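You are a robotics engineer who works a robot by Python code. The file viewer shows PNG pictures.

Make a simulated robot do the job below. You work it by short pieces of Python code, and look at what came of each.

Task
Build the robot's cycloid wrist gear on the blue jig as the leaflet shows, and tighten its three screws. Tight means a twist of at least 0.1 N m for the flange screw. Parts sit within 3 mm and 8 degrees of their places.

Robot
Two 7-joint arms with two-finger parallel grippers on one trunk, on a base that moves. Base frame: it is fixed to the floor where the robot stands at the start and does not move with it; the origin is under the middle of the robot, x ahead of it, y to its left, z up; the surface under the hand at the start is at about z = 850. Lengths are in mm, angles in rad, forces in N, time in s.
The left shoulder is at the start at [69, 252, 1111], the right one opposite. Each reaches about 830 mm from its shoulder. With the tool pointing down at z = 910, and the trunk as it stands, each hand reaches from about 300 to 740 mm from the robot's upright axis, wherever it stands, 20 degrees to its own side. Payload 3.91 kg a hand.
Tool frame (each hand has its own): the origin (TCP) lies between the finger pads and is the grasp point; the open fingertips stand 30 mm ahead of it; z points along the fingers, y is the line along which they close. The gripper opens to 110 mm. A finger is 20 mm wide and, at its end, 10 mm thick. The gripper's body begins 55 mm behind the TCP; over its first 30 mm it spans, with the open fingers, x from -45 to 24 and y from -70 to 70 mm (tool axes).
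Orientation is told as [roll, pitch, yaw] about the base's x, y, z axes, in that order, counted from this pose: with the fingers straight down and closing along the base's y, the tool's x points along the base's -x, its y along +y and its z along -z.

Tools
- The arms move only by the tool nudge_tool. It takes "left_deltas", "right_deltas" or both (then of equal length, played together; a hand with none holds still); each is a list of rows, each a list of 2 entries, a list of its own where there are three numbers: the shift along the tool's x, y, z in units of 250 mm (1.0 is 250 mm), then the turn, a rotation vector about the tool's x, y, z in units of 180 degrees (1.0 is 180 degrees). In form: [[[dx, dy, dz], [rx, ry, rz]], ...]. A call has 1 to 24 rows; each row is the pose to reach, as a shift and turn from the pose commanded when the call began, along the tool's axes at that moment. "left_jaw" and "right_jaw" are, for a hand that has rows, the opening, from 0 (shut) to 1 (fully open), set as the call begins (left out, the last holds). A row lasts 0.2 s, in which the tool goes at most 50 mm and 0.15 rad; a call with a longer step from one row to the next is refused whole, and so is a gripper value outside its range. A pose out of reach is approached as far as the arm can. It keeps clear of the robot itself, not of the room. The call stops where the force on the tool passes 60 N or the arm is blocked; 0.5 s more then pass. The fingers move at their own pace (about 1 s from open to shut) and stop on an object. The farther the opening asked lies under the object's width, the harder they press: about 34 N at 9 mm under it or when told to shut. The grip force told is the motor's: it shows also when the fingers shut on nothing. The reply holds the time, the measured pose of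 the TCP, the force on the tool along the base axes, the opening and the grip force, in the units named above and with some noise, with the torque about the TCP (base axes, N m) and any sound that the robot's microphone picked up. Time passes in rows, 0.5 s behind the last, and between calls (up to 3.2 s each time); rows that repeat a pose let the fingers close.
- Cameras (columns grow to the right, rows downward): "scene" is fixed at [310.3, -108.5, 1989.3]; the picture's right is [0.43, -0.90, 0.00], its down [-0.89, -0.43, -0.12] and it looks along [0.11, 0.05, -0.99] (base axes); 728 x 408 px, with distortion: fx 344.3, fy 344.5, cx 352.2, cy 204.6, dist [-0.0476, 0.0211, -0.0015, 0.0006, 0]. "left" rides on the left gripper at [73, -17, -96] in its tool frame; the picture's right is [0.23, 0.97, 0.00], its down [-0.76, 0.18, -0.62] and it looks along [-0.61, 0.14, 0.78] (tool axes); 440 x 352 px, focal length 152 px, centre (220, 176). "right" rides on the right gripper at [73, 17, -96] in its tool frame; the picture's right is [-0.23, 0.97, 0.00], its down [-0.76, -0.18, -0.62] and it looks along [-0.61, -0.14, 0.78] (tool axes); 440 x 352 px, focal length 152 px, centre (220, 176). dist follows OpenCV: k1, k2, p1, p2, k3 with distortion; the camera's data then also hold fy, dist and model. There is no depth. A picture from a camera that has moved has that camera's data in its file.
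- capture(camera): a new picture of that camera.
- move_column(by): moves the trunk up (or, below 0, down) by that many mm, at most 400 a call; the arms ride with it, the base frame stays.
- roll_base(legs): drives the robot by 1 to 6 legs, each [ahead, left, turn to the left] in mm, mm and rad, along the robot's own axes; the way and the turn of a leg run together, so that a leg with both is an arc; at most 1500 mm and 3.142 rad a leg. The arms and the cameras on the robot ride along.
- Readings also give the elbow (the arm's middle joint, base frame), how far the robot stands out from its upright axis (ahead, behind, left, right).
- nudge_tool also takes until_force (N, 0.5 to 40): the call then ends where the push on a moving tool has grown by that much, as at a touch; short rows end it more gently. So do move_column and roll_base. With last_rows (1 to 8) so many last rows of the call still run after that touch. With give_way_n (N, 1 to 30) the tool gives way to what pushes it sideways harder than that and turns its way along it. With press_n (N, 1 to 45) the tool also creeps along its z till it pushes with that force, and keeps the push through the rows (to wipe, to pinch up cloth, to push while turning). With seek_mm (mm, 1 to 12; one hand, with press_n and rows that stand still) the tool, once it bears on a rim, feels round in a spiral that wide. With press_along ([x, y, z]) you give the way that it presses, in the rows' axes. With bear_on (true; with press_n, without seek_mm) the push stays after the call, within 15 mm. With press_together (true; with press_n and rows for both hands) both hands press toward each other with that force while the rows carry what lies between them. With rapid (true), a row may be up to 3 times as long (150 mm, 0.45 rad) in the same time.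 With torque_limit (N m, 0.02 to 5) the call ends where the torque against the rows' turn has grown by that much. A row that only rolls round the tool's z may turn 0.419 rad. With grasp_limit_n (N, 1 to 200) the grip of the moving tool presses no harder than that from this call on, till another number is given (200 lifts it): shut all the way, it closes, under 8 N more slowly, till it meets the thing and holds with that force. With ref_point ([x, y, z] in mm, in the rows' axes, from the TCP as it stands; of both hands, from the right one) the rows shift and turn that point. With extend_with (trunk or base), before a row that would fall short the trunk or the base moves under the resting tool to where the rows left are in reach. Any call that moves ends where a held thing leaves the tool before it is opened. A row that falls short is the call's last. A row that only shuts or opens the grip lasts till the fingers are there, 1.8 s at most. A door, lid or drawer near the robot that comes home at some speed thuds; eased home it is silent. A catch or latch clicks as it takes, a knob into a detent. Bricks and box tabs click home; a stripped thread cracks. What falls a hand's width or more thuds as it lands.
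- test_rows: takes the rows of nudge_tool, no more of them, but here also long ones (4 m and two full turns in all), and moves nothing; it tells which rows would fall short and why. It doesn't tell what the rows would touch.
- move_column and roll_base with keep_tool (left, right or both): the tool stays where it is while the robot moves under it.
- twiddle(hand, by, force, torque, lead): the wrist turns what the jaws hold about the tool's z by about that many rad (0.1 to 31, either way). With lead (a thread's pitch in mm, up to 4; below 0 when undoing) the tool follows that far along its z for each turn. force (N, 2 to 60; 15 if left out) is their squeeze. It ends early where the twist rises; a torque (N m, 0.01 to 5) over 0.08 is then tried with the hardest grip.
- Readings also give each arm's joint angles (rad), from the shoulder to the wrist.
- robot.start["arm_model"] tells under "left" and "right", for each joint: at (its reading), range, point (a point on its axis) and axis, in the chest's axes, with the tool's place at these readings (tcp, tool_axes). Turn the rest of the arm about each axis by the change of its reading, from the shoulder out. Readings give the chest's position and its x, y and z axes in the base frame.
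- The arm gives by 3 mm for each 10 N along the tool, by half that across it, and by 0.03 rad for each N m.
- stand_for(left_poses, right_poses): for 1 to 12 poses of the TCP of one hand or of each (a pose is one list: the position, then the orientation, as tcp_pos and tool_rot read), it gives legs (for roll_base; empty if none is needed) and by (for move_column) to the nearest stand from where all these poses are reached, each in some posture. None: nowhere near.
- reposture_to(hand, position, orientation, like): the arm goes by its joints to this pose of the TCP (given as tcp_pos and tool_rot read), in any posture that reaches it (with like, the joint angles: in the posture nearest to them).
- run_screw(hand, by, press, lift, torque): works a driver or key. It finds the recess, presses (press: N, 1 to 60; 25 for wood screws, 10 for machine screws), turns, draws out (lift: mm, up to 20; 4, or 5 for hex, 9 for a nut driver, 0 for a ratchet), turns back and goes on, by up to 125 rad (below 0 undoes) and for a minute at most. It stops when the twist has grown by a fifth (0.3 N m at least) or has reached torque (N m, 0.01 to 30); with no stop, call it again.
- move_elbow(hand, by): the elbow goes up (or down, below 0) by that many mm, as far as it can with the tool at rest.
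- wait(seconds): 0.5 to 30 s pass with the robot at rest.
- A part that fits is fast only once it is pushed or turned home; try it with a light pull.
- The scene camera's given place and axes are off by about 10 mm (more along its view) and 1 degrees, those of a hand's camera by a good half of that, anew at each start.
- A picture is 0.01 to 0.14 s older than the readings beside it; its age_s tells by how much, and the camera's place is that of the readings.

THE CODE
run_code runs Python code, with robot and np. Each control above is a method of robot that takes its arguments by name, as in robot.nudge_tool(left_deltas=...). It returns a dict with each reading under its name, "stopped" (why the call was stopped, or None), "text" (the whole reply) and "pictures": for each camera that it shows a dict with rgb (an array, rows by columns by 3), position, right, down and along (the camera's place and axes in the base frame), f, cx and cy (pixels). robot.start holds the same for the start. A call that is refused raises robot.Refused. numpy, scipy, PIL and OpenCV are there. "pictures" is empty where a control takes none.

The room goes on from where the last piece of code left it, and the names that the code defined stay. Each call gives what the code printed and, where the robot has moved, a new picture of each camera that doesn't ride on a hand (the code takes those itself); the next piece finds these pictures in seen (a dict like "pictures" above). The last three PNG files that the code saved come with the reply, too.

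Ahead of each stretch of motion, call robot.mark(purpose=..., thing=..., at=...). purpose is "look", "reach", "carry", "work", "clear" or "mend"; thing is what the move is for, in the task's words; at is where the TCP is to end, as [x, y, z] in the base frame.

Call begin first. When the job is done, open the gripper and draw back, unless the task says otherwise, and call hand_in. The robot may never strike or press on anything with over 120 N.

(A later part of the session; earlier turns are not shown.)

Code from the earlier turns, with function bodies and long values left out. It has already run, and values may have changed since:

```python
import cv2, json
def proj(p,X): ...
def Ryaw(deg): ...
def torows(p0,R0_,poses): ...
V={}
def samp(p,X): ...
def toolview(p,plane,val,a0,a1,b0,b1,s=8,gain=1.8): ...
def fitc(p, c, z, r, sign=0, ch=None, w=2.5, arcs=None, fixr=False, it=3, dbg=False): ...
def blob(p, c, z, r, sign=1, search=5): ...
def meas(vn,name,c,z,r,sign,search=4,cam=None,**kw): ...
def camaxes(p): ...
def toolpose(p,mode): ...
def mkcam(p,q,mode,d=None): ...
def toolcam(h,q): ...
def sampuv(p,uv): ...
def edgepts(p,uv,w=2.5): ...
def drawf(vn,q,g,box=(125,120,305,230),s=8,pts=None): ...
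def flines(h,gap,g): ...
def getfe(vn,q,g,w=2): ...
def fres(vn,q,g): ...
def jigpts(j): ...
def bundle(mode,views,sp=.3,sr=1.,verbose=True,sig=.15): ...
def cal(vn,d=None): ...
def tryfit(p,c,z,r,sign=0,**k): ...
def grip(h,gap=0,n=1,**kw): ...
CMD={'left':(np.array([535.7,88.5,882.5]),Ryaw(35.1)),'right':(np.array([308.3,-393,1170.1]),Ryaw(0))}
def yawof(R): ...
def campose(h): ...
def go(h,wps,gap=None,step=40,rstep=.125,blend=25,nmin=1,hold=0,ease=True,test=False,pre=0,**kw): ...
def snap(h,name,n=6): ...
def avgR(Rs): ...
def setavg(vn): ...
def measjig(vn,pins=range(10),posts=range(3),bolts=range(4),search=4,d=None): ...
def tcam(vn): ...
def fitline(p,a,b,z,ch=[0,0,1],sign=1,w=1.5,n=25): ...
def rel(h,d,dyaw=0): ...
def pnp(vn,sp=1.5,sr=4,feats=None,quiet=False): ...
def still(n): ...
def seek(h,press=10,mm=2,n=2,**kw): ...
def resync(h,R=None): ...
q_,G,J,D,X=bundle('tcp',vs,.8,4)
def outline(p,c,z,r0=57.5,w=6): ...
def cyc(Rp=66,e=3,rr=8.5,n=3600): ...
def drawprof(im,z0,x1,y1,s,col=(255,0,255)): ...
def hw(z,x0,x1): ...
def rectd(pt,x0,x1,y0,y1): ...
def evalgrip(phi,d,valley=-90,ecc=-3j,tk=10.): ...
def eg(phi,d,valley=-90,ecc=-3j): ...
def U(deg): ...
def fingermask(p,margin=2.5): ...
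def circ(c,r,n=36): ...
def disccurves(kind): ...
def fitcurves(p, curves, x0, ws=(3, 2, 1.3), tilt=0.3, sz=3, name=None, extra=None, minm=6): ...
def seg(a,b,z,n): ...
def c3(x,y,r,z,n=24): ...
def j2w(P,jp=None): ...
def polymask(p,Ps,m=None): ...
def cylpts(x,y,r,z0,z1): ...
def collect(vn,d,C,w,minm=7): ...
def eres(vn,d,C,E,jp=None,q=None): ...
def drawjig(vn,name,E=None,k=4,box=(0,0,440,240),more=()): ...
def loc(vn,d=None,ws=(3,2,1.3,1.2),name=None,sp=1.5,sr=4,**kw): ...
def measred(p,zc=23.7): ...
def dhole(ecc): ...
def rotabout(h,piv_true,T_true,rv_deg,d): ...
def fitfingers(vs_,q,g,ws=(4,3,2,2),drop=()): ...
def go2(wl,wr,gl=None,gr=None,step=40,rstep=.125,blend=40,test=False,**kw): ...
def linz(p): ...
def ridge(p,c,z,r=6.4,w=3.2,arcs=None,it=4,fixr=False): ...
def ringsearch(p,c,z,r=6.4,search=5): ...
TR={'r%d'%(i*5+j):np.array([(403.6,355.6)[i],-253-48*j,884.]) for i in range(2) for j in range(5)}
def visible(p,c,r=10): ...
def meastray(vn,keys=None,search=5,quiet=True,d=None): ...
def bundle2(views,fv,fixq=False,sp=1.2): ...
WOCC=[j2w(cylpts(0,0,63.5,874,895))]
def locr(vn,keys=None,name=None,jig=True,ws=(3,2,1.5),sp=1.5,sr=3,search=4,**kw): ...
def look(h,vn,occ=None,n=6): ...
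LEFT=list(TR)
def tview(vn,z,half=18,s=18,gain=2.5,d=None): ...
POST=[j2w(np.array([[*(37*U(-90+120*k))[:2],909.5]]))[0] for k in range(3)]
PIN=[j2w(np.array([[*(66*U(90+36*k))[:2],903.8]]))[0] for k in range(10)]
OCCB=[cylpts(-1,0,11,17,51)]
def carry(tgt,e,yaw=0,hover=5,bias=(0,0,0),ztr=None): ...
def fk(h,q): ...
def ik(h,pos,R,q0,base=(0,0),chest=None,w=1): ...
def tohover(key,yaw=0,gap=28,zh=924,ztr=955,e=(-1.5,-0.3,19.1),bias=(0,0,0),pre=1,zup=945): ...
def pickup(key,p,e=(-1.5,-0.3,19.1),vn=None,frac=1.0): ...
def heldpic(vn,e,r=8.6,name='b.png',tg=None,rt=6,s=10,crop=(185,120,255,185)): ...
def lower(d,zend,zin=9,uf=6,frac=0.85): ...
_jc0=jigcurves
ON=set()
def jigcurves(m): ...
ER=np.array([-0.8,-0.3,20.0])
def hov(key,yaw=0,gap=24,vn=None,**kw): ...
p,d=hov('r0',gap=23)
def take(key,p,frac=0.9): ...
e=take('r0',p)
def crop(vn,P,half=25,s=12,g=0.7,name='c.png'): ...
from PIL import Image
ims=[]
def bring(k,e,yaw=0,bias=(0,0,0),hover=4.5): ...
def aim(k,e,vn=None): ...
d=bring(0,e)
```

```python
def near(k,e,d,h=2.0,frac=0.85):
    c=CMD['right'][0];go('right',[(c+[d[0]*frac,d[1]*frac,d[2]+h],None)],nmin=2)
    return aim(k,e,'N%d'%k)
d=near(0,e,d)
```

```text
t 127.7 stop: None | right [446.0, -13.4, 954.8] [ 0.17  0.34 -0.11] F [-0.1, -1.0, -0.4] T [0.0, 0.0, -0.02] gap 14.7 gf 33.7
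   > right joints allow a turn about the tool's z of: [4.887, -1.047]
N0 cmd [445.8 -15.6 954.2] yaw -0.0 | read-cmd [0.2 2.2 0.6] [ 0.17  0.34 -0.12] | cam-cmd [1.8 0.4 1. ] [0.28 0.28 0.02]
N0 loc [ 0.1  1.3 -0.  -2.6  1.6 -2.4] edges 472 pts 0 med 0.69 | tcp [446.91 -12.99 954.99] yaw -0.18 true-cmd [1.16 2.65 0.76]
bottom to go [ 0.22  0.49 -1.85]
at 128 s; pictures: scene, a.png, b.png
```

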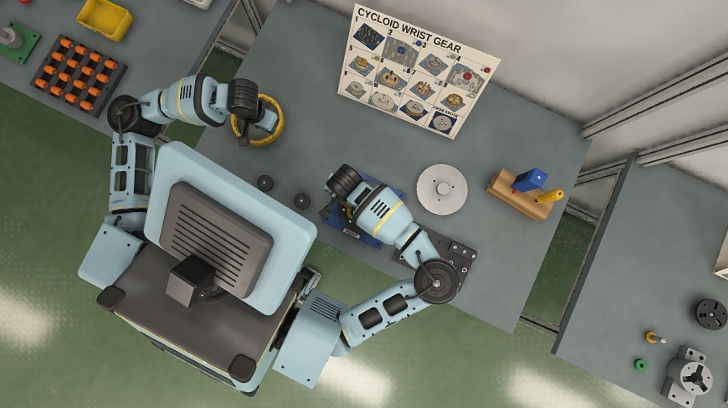

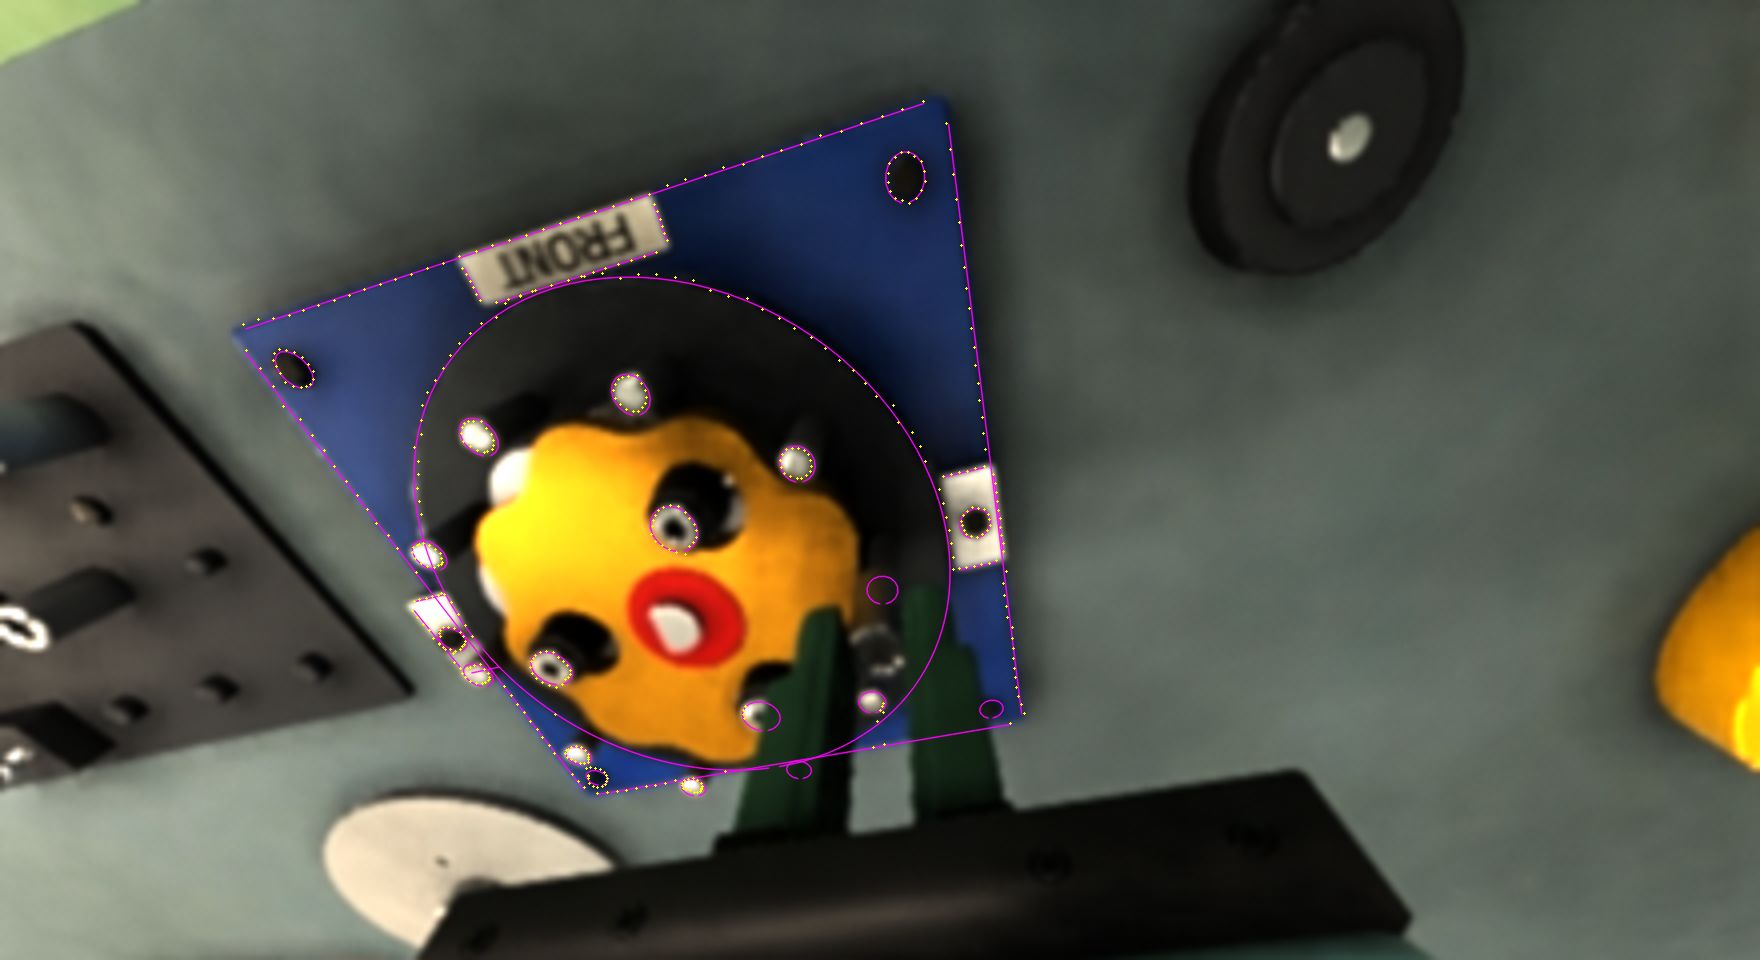

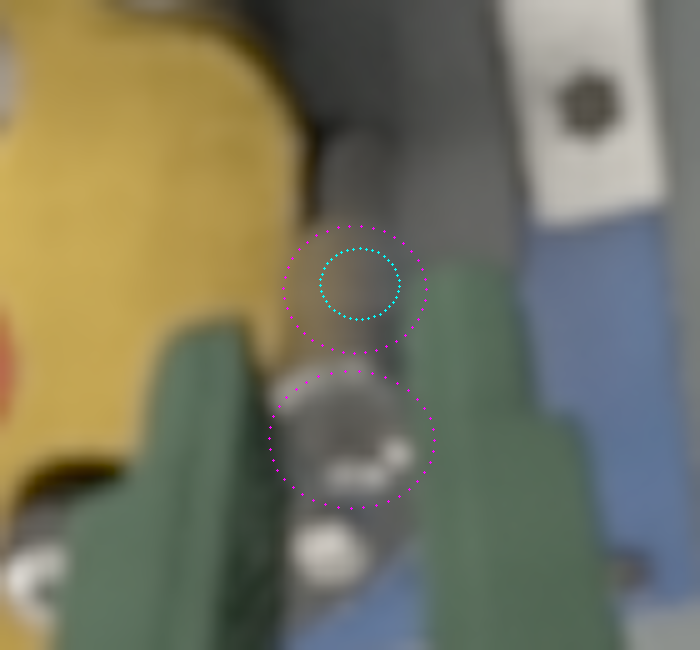

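```python
def put(k,e,d,frac=0.9,ztip=927.8):
    zt=V['N%d'%k if 'N%d'%k in V else 'P%d'%k]
    dz=cal('N%d'%k if 'N%d'%k in V else 'P%d'%k,D['N%d'%k if 'N%d'%k in V else 'P%d'%k])['tcp'][2]-CMD['right'][0][2]
    r=lower(d,ztip-0.5*dz,frac=frac)
    vn='I%d'%k;look('right',vn,OCCB);p=locr(vn,keys=None)
    b=p['tcp']+p['R']@(e+[0,0,30]);print('bottom at',b.round(2),'off',(b-PIN[k])[:2].round(2))
    heldpic(vn,e,r=8,tg=PIN[k],rt=4.45);return r
r=put(0,e,d)
```

```text
t 129.8 stop: None | right [446.1, -12.8, 929.2] [ 0.23  0.23 -0.11] F [2.2, 2.8, 0.3] T [0.09, -0.06, 0.03] gap 14.7 gf 34.3
   > right joints allow a turn about the tool's z of: [4.887, -1.047]
I0 cmd [445.9 -15.2 927.4] yaw -0.0 | read-cmd [0.2 2.4 1.8] [ 0.23  0.23 -0.12] | cam-cmd [1.  0.3 1.2] [ 0.29  0.17 -0.02]
I0 loc [ 0.2  1.3 -0.2  0.3  1.7 -1.8] edges 460 pts 0 med 0.72 | tcp [446.66 -12.56 928.74] yaw -0.17 true-cmd [0.71 2.63 1.32]
bottom at [446.33 -12.63 879.4 ] off [-0.38  0.1 ]
at 130 s; pictures: scene, b.png
```

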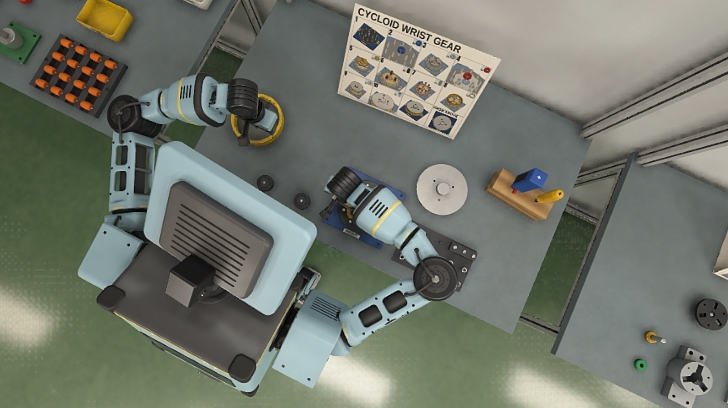

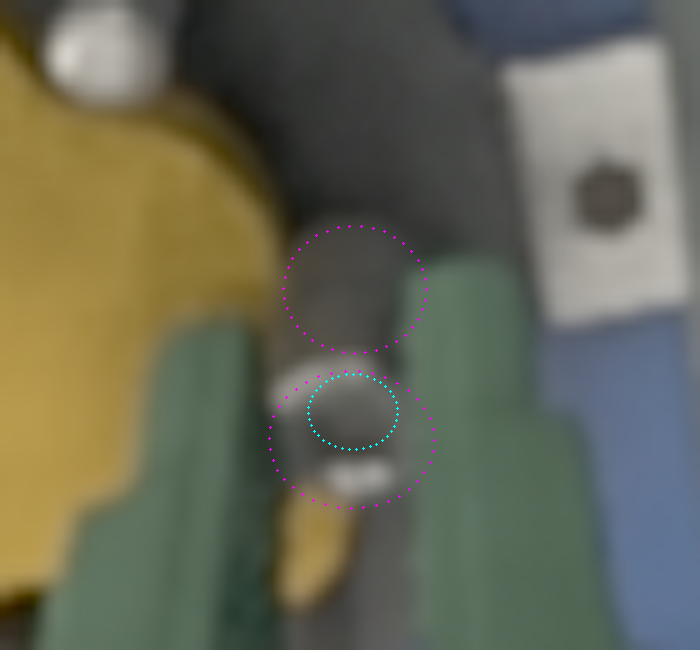

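```python
ON.add(0);WOCC.append(cylpts(*PIN[0][:2],9,874,902))
p,d=hov('r1',gap=23,bias=(0.3,-2.2,0))
```

```text
t 132.8 stop: None | right [402.4, -301.6, 923.8] [0.52 0.23 0.  ] F [0.5, -0.7, -0.1] T [0.0, 0.01, 0.04] gap 22.7 gf 0.0
   > right joints allow a turn about the tool's z of: [5.585, -0.349]
Hr1 cmd [ 402.9 -302.6  924. ] yaw -0.0 | read-cmd [-0.5  1.  -0.2] [ 0.52  0.23 -0.  ] | cam-cmd [ 1.8 -2.1  0.7] [0.41 0.09 0.03]
Hr1 loc [ 0.7  2.3  0.8 -0.8 -3.  -0.7] edges 213 pts 8 med 0.56 | tcp [ 404.25 -300.89  925.  ] yaw -0.03 true-cmd [1.3  1.73 1.  ]
to go [ -1.61   0.32 -19.59]
at 133 s; pictures: scene, a.png
```

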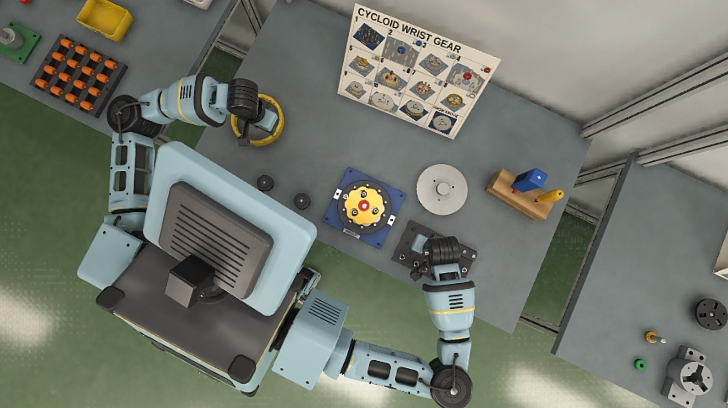

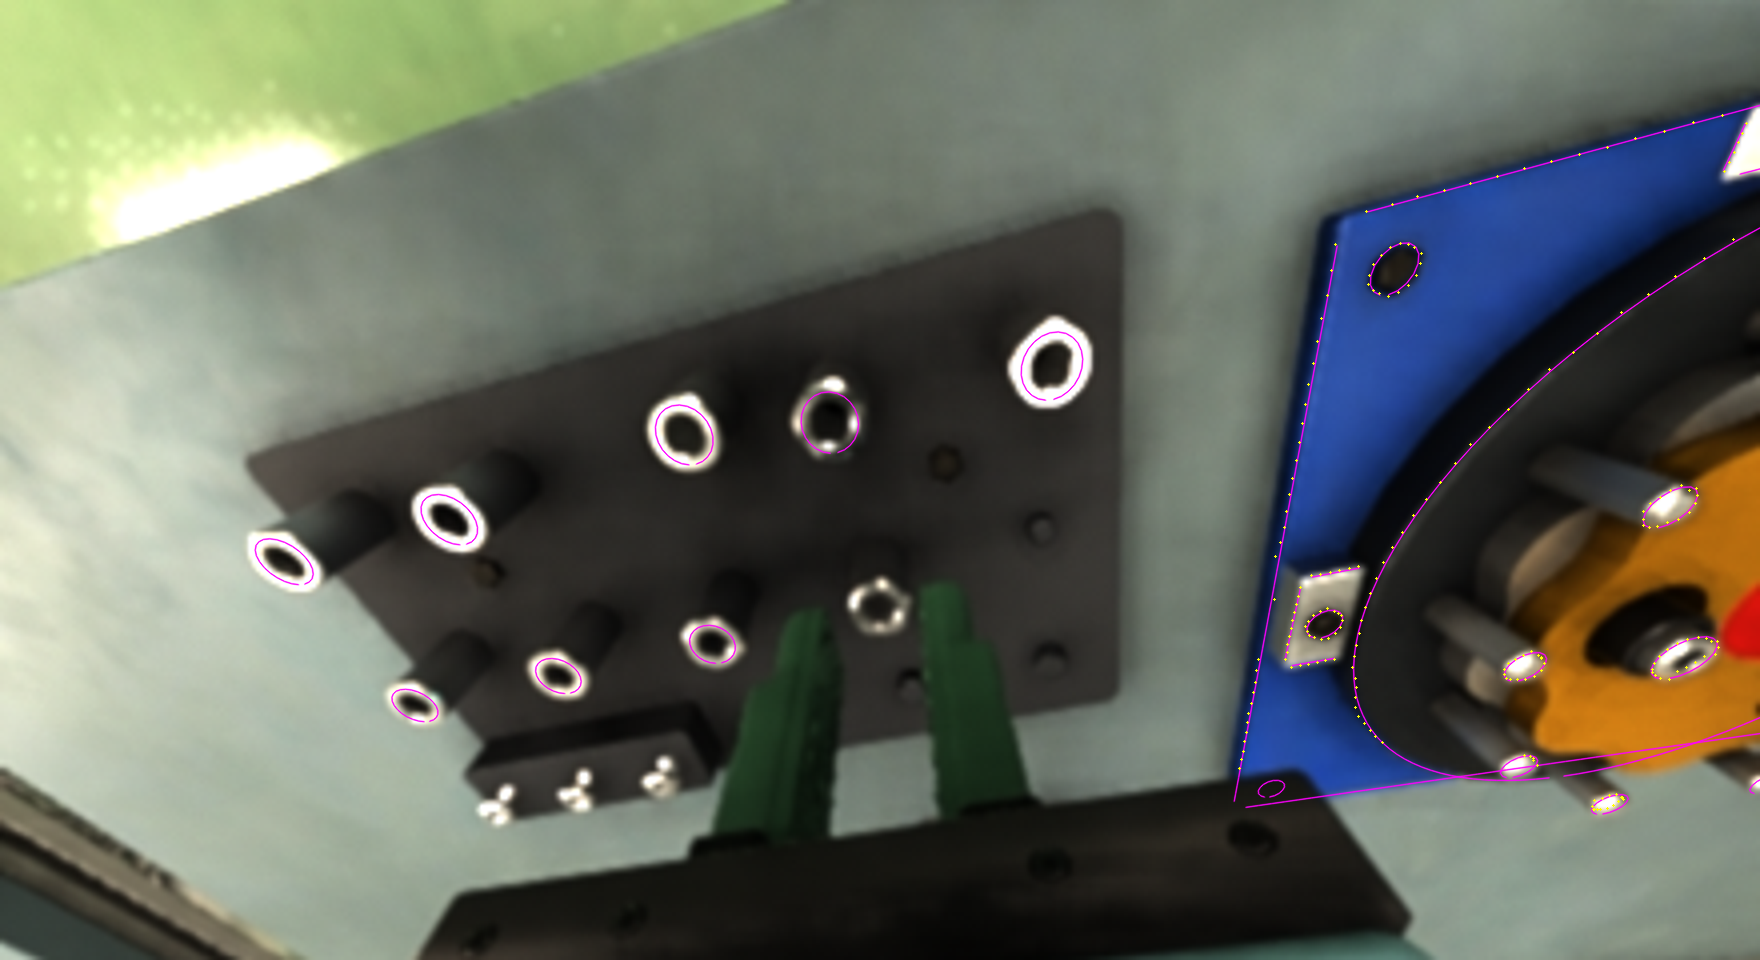

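```python
def take(key,p,yaw=0,frac=0.9):
    R=Ryaw(yaw);CMD['right']=(p['tcp'].copy(),p['R'].copy())
    t=np.array(TR[key],float)-R@ER;c=p['tcp'];d=t-c;d[:2]*=frac
    go('right',[(c+[d[0],d[1],d[2]*.3],R),(c+d,R)],step=12,blend=0);r=grip('right')
    vn='G'+key;look('right',vn,OCCB);LEFT.remove(key)
    p=locr(vn,keys=LEFT if LEFT else None)
    e=p['R'].T@(np.array(TR[key])-p['tcp']);print('e',e.round(2));e[1]=-0.3
    assert 14<r['right_finger_gap']<16.5
    heldpic(vn,e,r=8,name='c.png');return e
e=take('r1',p)
d=bring(9,e,hover=4)
```

```text
t 133.7 stop: None | right [400.8, -299.7, 904.6] [-0.17  0.   -0.11] F [-0.5, -0.5, -0.5] T [0.01, 0.04, 0.0] gap 22.7 gf 0.0
   > right joints allow a turn about the tool's z of: [5.585, -0.349]
t 134.3 stop: None | right [400.8, -299.5, 904.8] [-0.17  0.   -0.06] F [-0.2, 0.6, 0.4] T [0.0, -0.01, 0.02] gap 14.8 gf 33.9
   > right joints allow a turn about the tool's z of: [5.585, -0.349]
Gr1 cmd [ 402.8 -300.5  905.4] yaw -0.0 | read-cmd [-2.   1.  -0.6] [-0.17  0.   -0.06] | cam-cmd [-0.7 -1.3  0.4] [-0.11 -0.02  0.03]
Gr1 loc [ 0.5  0.9 -0.6 -0.2 -0.1 -0.6] edges 155 pts 8 med 0.53 | tcp [ 401.93 -299.69  904.76] yaw -0.05 true-cmd [-0.88  0.77 -0.65]
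e [-1.52 -0.97 19.35]
t 136.8 stop: None | right [482.6, -25.3, 955.2] [-0.17  0.   -0.11] F [0.2, 0.0, -0.1] T [-0.01, -0.03, 0.02] gap 14.8 gf 34.1
   > right joints allow a turn about the tool's z of: [4.887, -1.047]
P9 cmd [484.  -25.1 957.2] yaw -0.0 | read-cmd [-1.4 -0.2 -2. ] [-0.17  0.   -0.11] | cam-cmd [ 0.9 -1.4 -3.1] [-0.01 -0.16 -0.06]
P9 loc [ 0.2  1.2 -0.9 -1.1  1.3 -0.1] edges 488 pts 0 med 0.84 | tcp [483.98 -24.67 953.69] yaw -0.09 true-cmd [-0.    0.4  -3.46]
bottom to go [-0.   -0.27 -0.54]
at 137 s; pictures: scene, c.png, a.png, b.png
```

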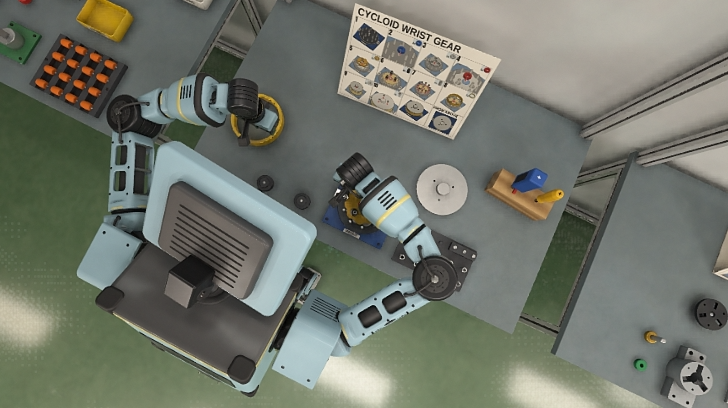

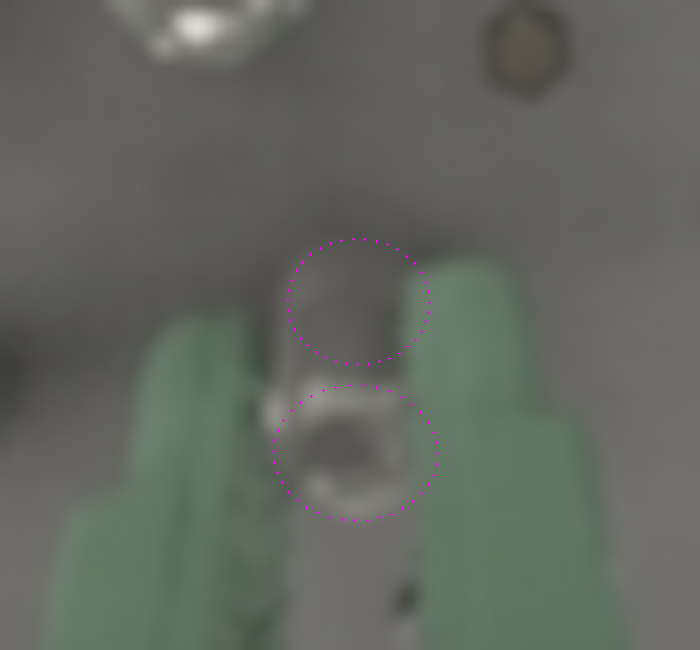

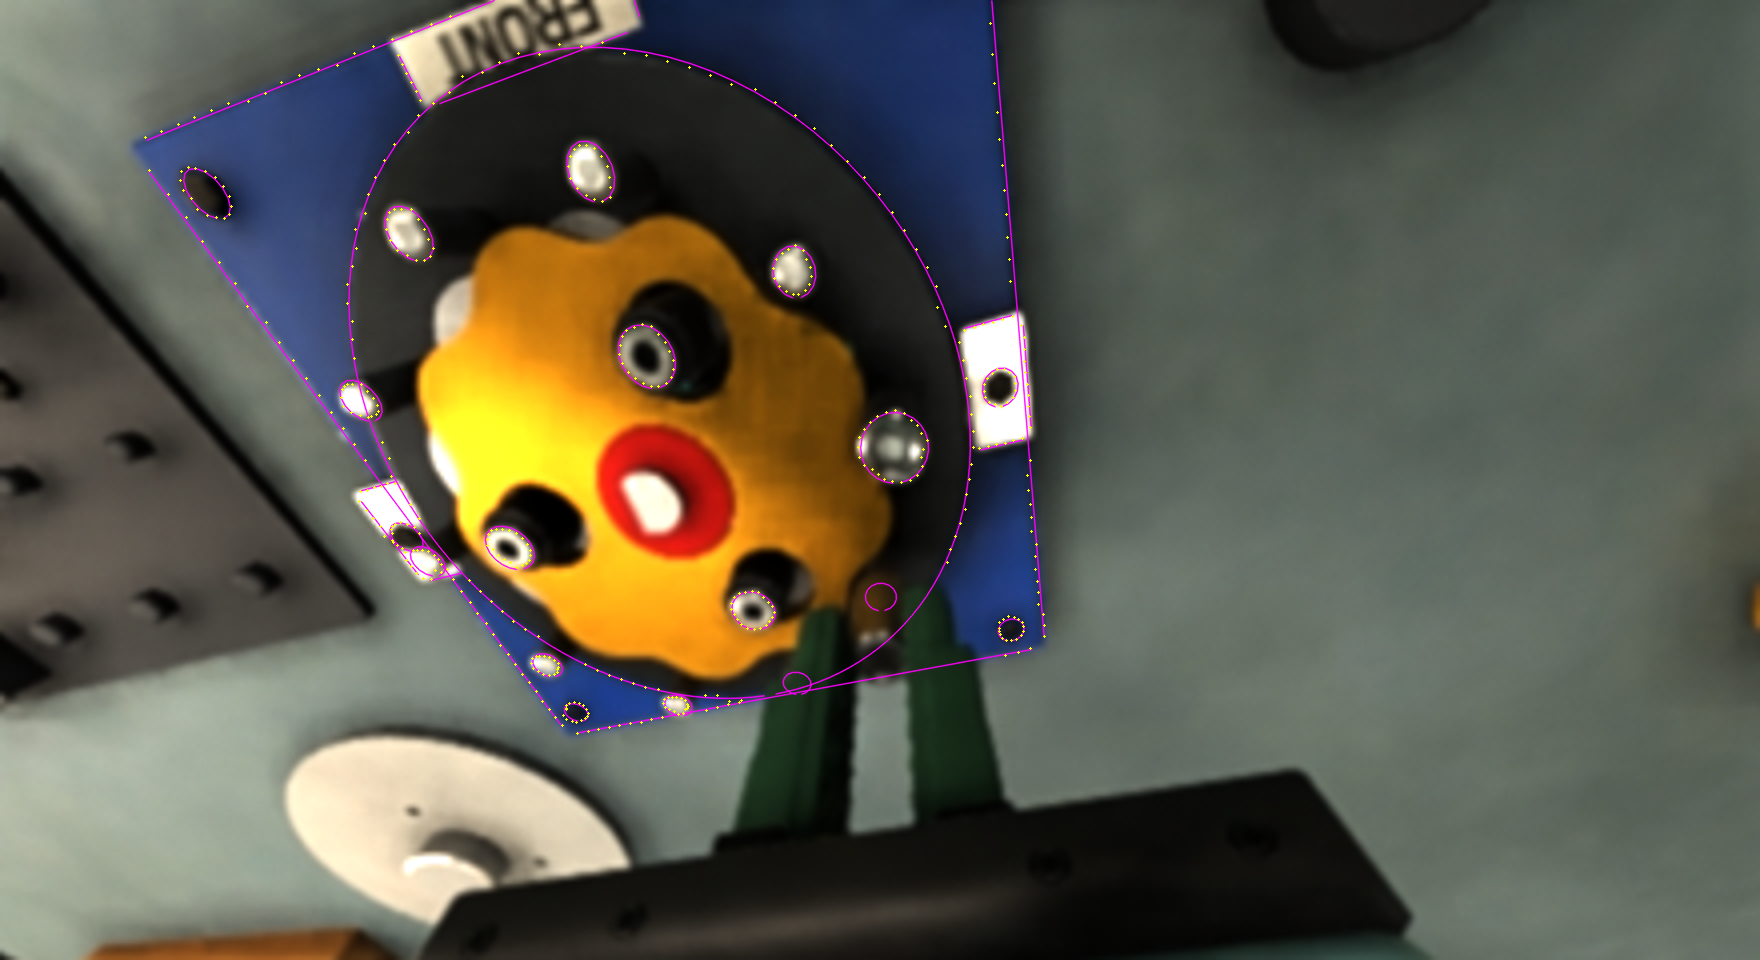

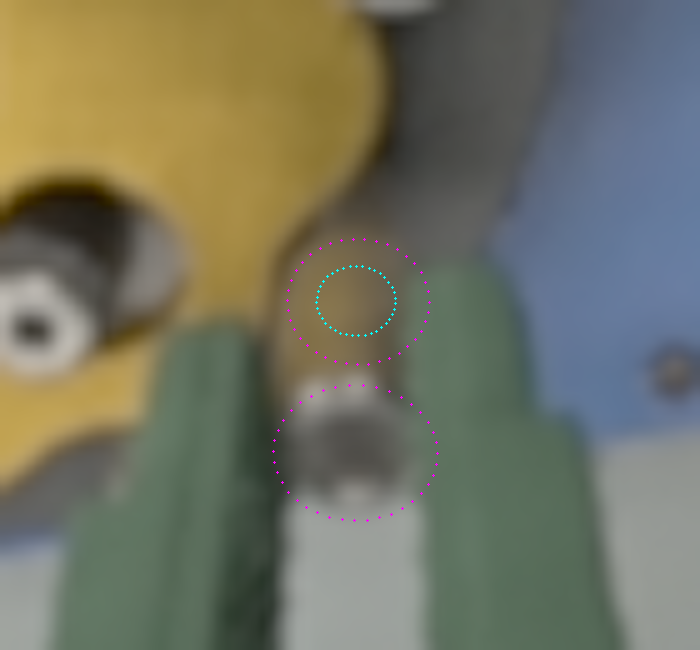

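```python
r=put(9,e,d)
```

```text
t 139.2 stop: None | right [481.9, -24.6, 928.0] [-0.06  0.11 -0.06] F [1.2, 1.5, 0.1] T [0.03, -0.11, 0.01] gap 14.8 gf 33.8
   > right joints allow a turn about the tool's z of: [4.887, -1.047]
I9 cmd [484.  -25.3 929.5] yaw -0.0 | read-cmd [-2.1  0.7 -1.5] [-0.06  0.11 -0.06] | cam-cmd [ 0.  -1.8 -0.4] [0.   0.09 0.15]
I9 loc [ 0.3  0.3  0.4  3.9 -4.  -2. ] edges 455 pts 0 med 0.85 | tcp [483.28 -25.51 928.98] yaw -0.07 true-cmd [-0.69 -0.2  -0.55]
bottom at [484.91 -25.64 879.64] off [-0.58 -0.27]
at 139 s; pictures: scene, b.png
```

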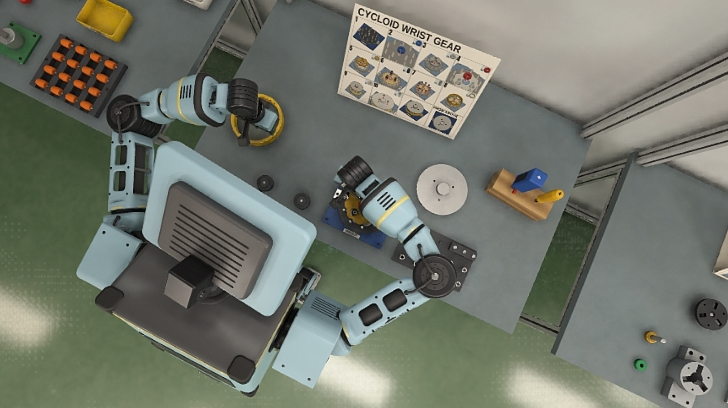

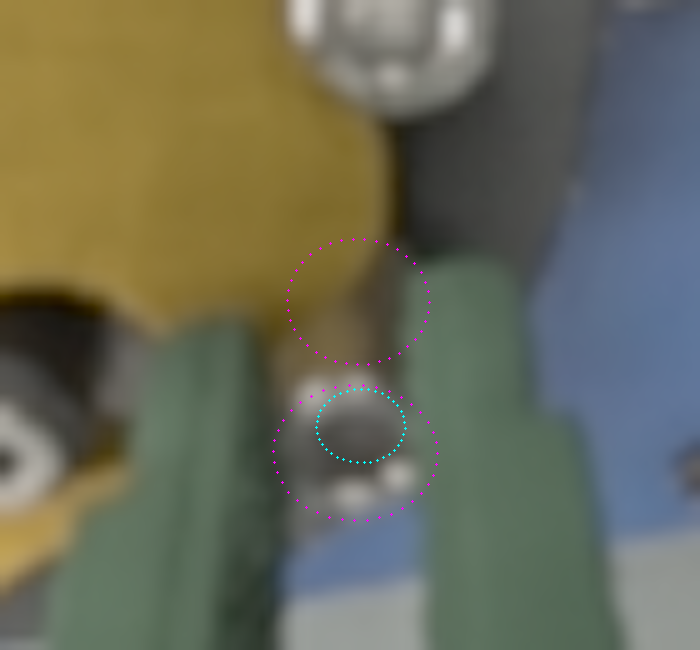

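```python
def placed(k):
    ON.add(k);WOCC.append(cylpts(*PIN[k][:2],9,874,902))
def cycle(key,k,yaw=0,yawp=None,gap=23):
    yawp=yaw if yawp is None else yawp
    p,d=hov(key,yaw=yaw,gap=gap);assert np.linalg.norm(d[:2])<4.5
    e=take(key,p,yaw)
    d=bring(k,e,yaw=yawp,hover=5.5)
    assert np.linalg.norm(d[:2])<5 and d[2]<-0.3
    if np.linalg.norm(d[:2])>2.2: d=near(k,e,d,h=min(2,-d[2]))
    r=put(k,e,d);return e,r
placed(9)
e,r=cycle('r2',1)
```

```text
t 142.2 stop: None | right [401.1, -348.8, 925.4] [0.   0.11 0.11] F [-0.2, 0.8, 0.1] T [0.02, -0.02, 0.02] gap 23.0 gf 0.1
   > right joints allow a turn about the tool's z of: [5.585, -0.175]
Hr2 cmd [ 402.6 -348.5  924. ] yaw -0.0 | read-cmd [-1.5 -0.3  1.4] [-0.    0.11  0.11] | cam-cmd [ 0.  -2.6  0.9] [0.19 0.06 0.15]
Hr2 loc [-0.2  0.9  0.3  1.1  0.6 -1.7] edges 165 pts 6 med 0.47 | tcp [ 401.71 -349.    925.41] yaw 0.03 true-cmd [-0.91 -0.52  1.41]
to go [  0.95   0.47 -20.  ]
t 143.1 stop: None | right [403.2, -348.1, 905.3] [0.   0.11 0.06] F [-0.3, -0.1, -0.7] T [-0.02, -0.04, -0.04] gap 23.0 gf 0.0
   > right joints allow a turn about the tool's z of: [5.585, -0.175]
t 143.7 stop: None | right [402.9, -347.9, 905.2] [-0.52 -0.06 -0.06] F [0.0, 0.2, -0.4] T [0.03, 0.01, 0.02] gap 14.8 gf 34.3
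   > right joints allow a turn about the tool's z of: [5.585, -0.175]
Gr2 cmd [ 402.5 -348.5  905.4] yaw -0.0 | read-cmd [ 0.4  0.6 -0.2] [-0.52 -0.06 -0.06] | cam-cmd [ 0.3 -1.6 -1.5] [-0.48 -0.05  0.07]
Gr2 loc [ 0.4  0.8  0.1  1.3  0.5 -0.6] edges 109 pts 7 med 0.49 | tcp [ 403.3  -348.19  904.67] yaw -0.03 true-cmd [ 0.77  0.34 -0.74]
e [-0.11 -0.44 19.27]
t 146.3 stop: None | right [405.6, -22.1, 954.6] [-0.74 -0.29 -0.11] F [0.7, -1.4, 1.7] T [-0.12, -0.08, 0.02] gap 14.8 gf 34.2
   > right joints allow a turn about the tool's z of: [4.887, -1.222]
P1 cmd [407.8 -25.  958.6] yaw -0.0 | read-cmd [-2.2  2.9 -4. ] [-0.75 -0.29 -0.12] | cam-cmd [-1.9  0.8 -4.2] [-0.51 -0.34  0.  ]
P1 loc [ 0.  -0.1 -0.5 -1.1  3.2 -2.5] edges 425 pts 0 med 0.58 | tcp [405.75 -23.29 954.03] yaw -0.20 true-cmd [-2.04  1.71 -4.54]
bottom to go [ 1.93 -1.12 -0.97]
t 147.1 stop: None | right [407.8, -23.5, 954.3] [-0.52  0.    0.  ] F [0.0, 0.4, -0.3] T [0.04, -0.01, 0.02] gap 14.8 gf 33.4
   > right joints allow a turn about the tool's z of: [4.887, -1.222]
N1 cmd [409.4 -26.  958.6] yaw -0.0 | read-cmd [-1.6  2.5 -4.3] [-0.52  0.    0.  ] | cam-cmd [-0.3 -0.6 -5.4] [-0.47 -0.03  0.13]
N1 loc [-0.2  1.3 -0.6 -1.6  1.6 -3.8] edges 426 pts 0 med 0.57 | tcp [408.26 -23.69 953.12] yaw -0.15 true-cmd [-1.17  2.26 -5.45]
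bottom to go [-0.4  -0.81 -0.05]
t 148.4 stop: stopped in row 4 (right hand): the force on the tool changed by as much as was asked; the commanded pose now lies on the row's line, as far along as the tool got | right [406.8, -25.3, 954.0] [0.   0.11 0.11] F [-1.5, 2.3, -0.9] T [0.11, 0.03, -0.01] gap 14.8 gf 33.5
   > right joints allow a turn about the tool's z of: [4.887, -1.222]
   > stopped in row 4 (right hand): the force on the tool changed by as much as was asked; the commanded pose now lies on the row's line, as far along as the tool got
  resync [407.3 -25.8 953.6]
I1 cmd [407.3 -25.8 953.6] yaw 0.2 | read-cmd [-0.5  0.5  0.4] [-0.05  0.   -0.04] | cam-cmd [ 0.5 -0.5 -0.4] [ 0.05 -0.    0.04]
I1 loc [ 0.4  1.  -1.2 -3.4 -0.2 -3. ] edges 422 pts 0 med 0.57 | tcp [407.71 -24.85 952.35] yaw -0.02 true-cmd [ 0.43  0.99 -1.21]
bottom at [407.74 -25.27 903.09] off [-0.17  0.03]
at 148 s; pictures: scene, c.png, a.png, b.png
```

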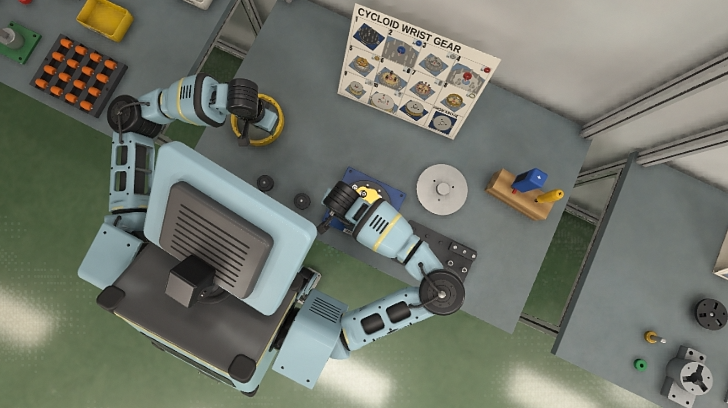

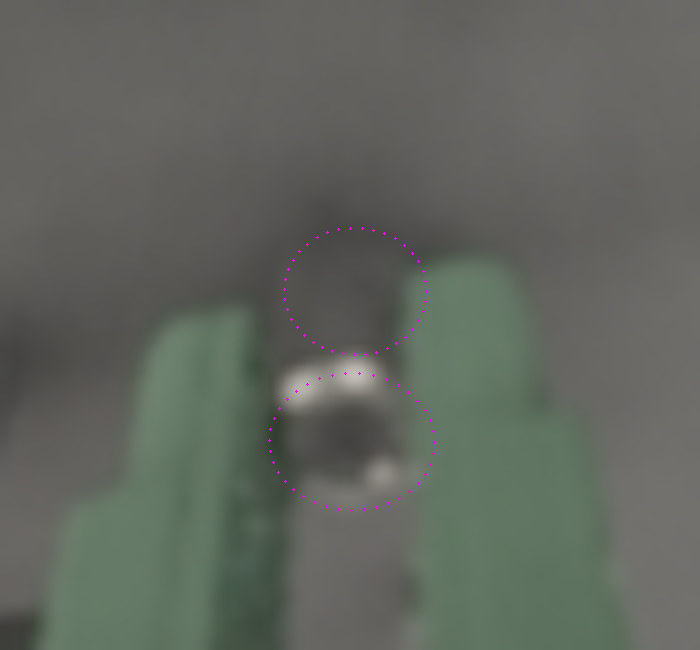

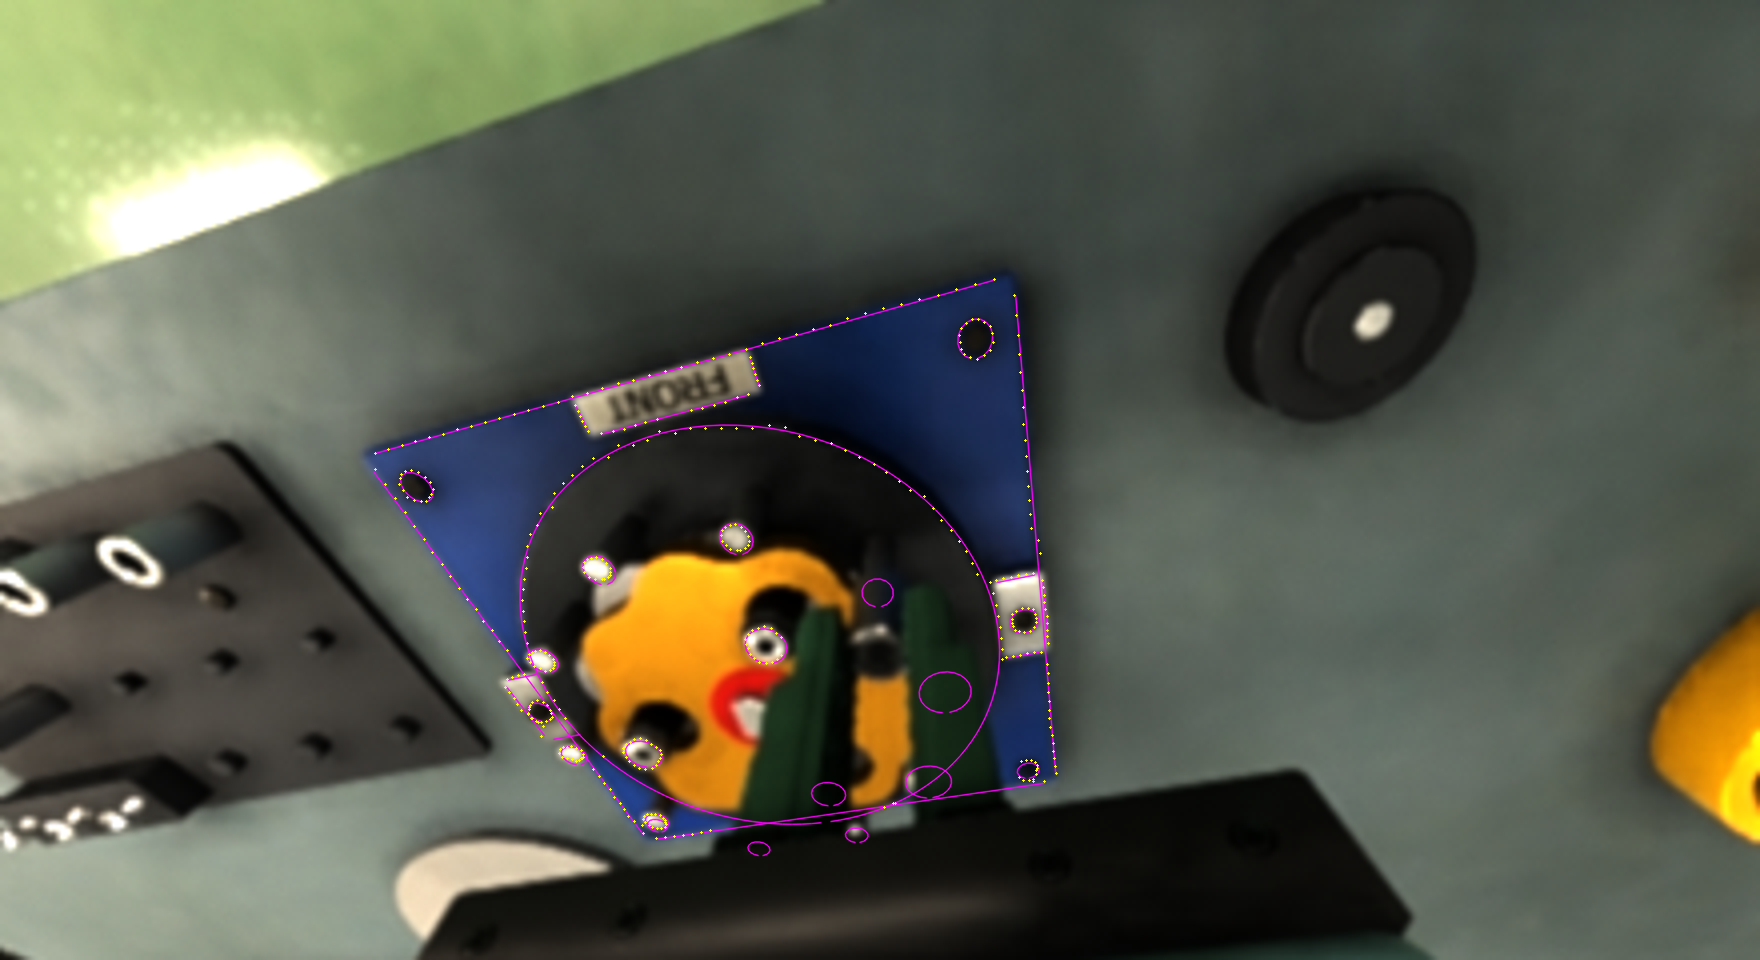

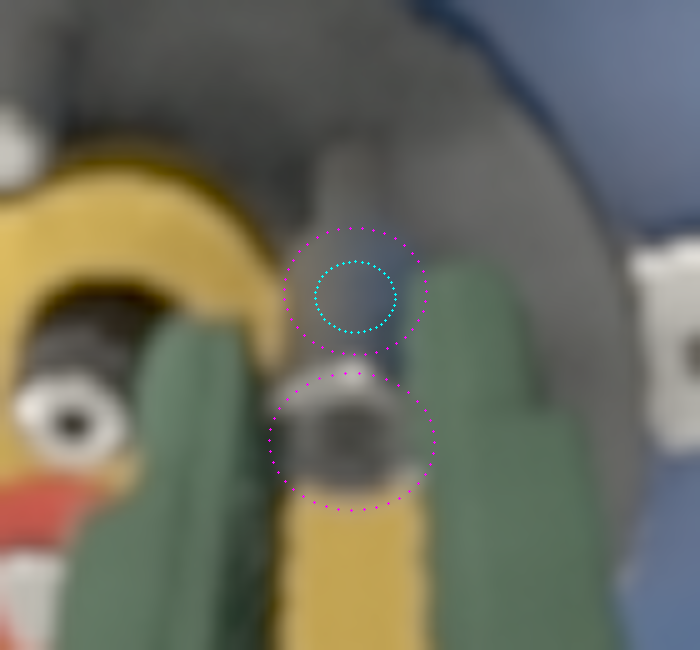

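```python
c=CMD['right'][0]
r=go('right',[(c+[-0.5,0.8,-0.5],None),(c+[-0.5,0.8,-7],None)],step=1.5,blend=0,ease=False,until_force=6)
look('right','I1',OCCB);p=locr('I1',keys=None)
b=p['tcp']+p['R']@(e+[0,0,30]);print('bottom at',b.round(2),'off',(b-PIN[1])[:2].round(2))
heldpic('I1',e,r=8,tg=PIN[1],rt=4.45)
```

```text
t 149.9 stop: None | right [407.4, -25.3, 948.4] [-0.11  0.    0.  ] F [-0.2, 1.2, 0.8] T [0.04, 0.01, 0.02] gap 14.8 gf 34.8
   > right joints allow a turn about the tool's z of: [4.887, -1.222]
I1 cmd [406.8 -25.  946.6] yaw 0.2 | read-cmd [ 0.6 -0.3  1.8] [-0.17 -0.11 -0.15] | cam-cmd [ 1.  -2.7  0.8] [-0.15 -0.1  -0.07]
I1 loc [-0.2  1.5 -0.1 -0.2 -0.  -2.2] edges 422 pts 0 med 0.61 | tcp [407.42 -25.02 947.82] yaw -0.09 true-cmd [0.63 0.02 1.26]
bottom at [407.53 -25.43 898.55] off [-0.38 -0.12]
at 150 s; pictures: scene, b.png
```

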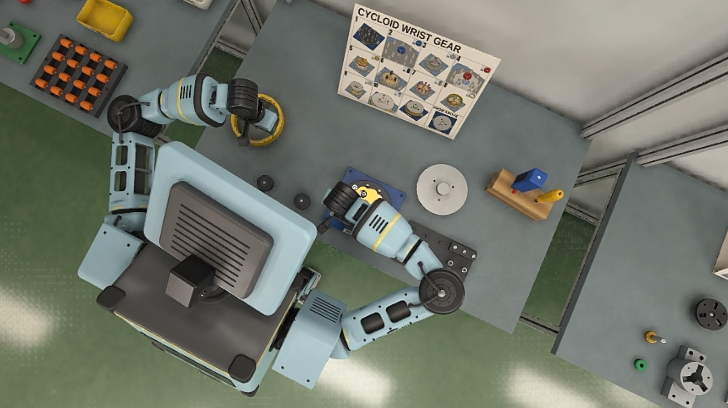

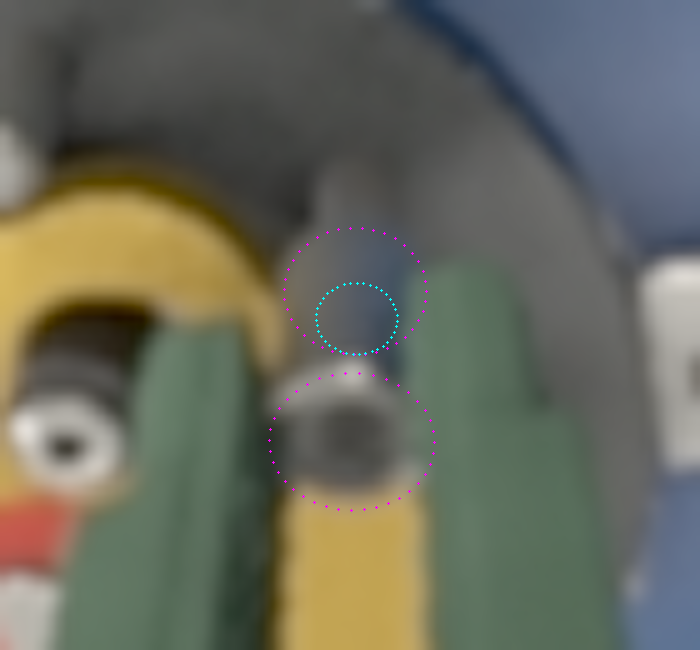

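```python
def finish(k,e,dxy=(0,0),z=927.3,step=4):
    c=CMD['right'][0];xy=c[:2]+dxy
    r=go('right',[(np.r_[xy,c[2]-1.5],None),(np.r_[xy,z],None)],step=step,blend=0,ease=False,until_force=6)
    vn='I%d'%k;look('right',vn,OCCB);p=locr(vn,keys=None)
    b=p['tcp']+p['R']@(e+[0,0,30]);print('bottom at',b.round(2),'off',(b-PIN[k])[:2].round(2))
    heldpic(vn,e,r=8,tg=PIN[k],rt=4.45);return r
r=finish(1,e,(0,0.3))
```

```text
t 151.3 stop: None | right [406.6, -24.2, 928.8] [-0.11  0.    0.11] F [-1.6, 1.4, 0.7] T [0.08, 0.08, -0.01] gap 14.8 gf 33.7
   > right joints allow a turn about the tool's z of: [4.712, -1.222]
I1 cmd [406.8 -24.7 927.3] yaw 0.2 | read-cmd [-0.2  0.5  1.5] [-0.17 -0.11 -0.04] | cam-cmd [ 1.8 -2.3  0.9] [-0.13 -0.1   0.04]
I1 loc [ 0.3  0.7 -0.2 -0.2  2.8 -3.8] edges 364 pts 0 med 0.58 | tcp [407.9  -24.98 928.35] yaw -0.06 true-cmd [ 1.11 -0.24  1.05]
bottom at [407.87 -25.37 879.08] off [-0.04 -0.06]
at 151 s; pictures: scene, b.png
```

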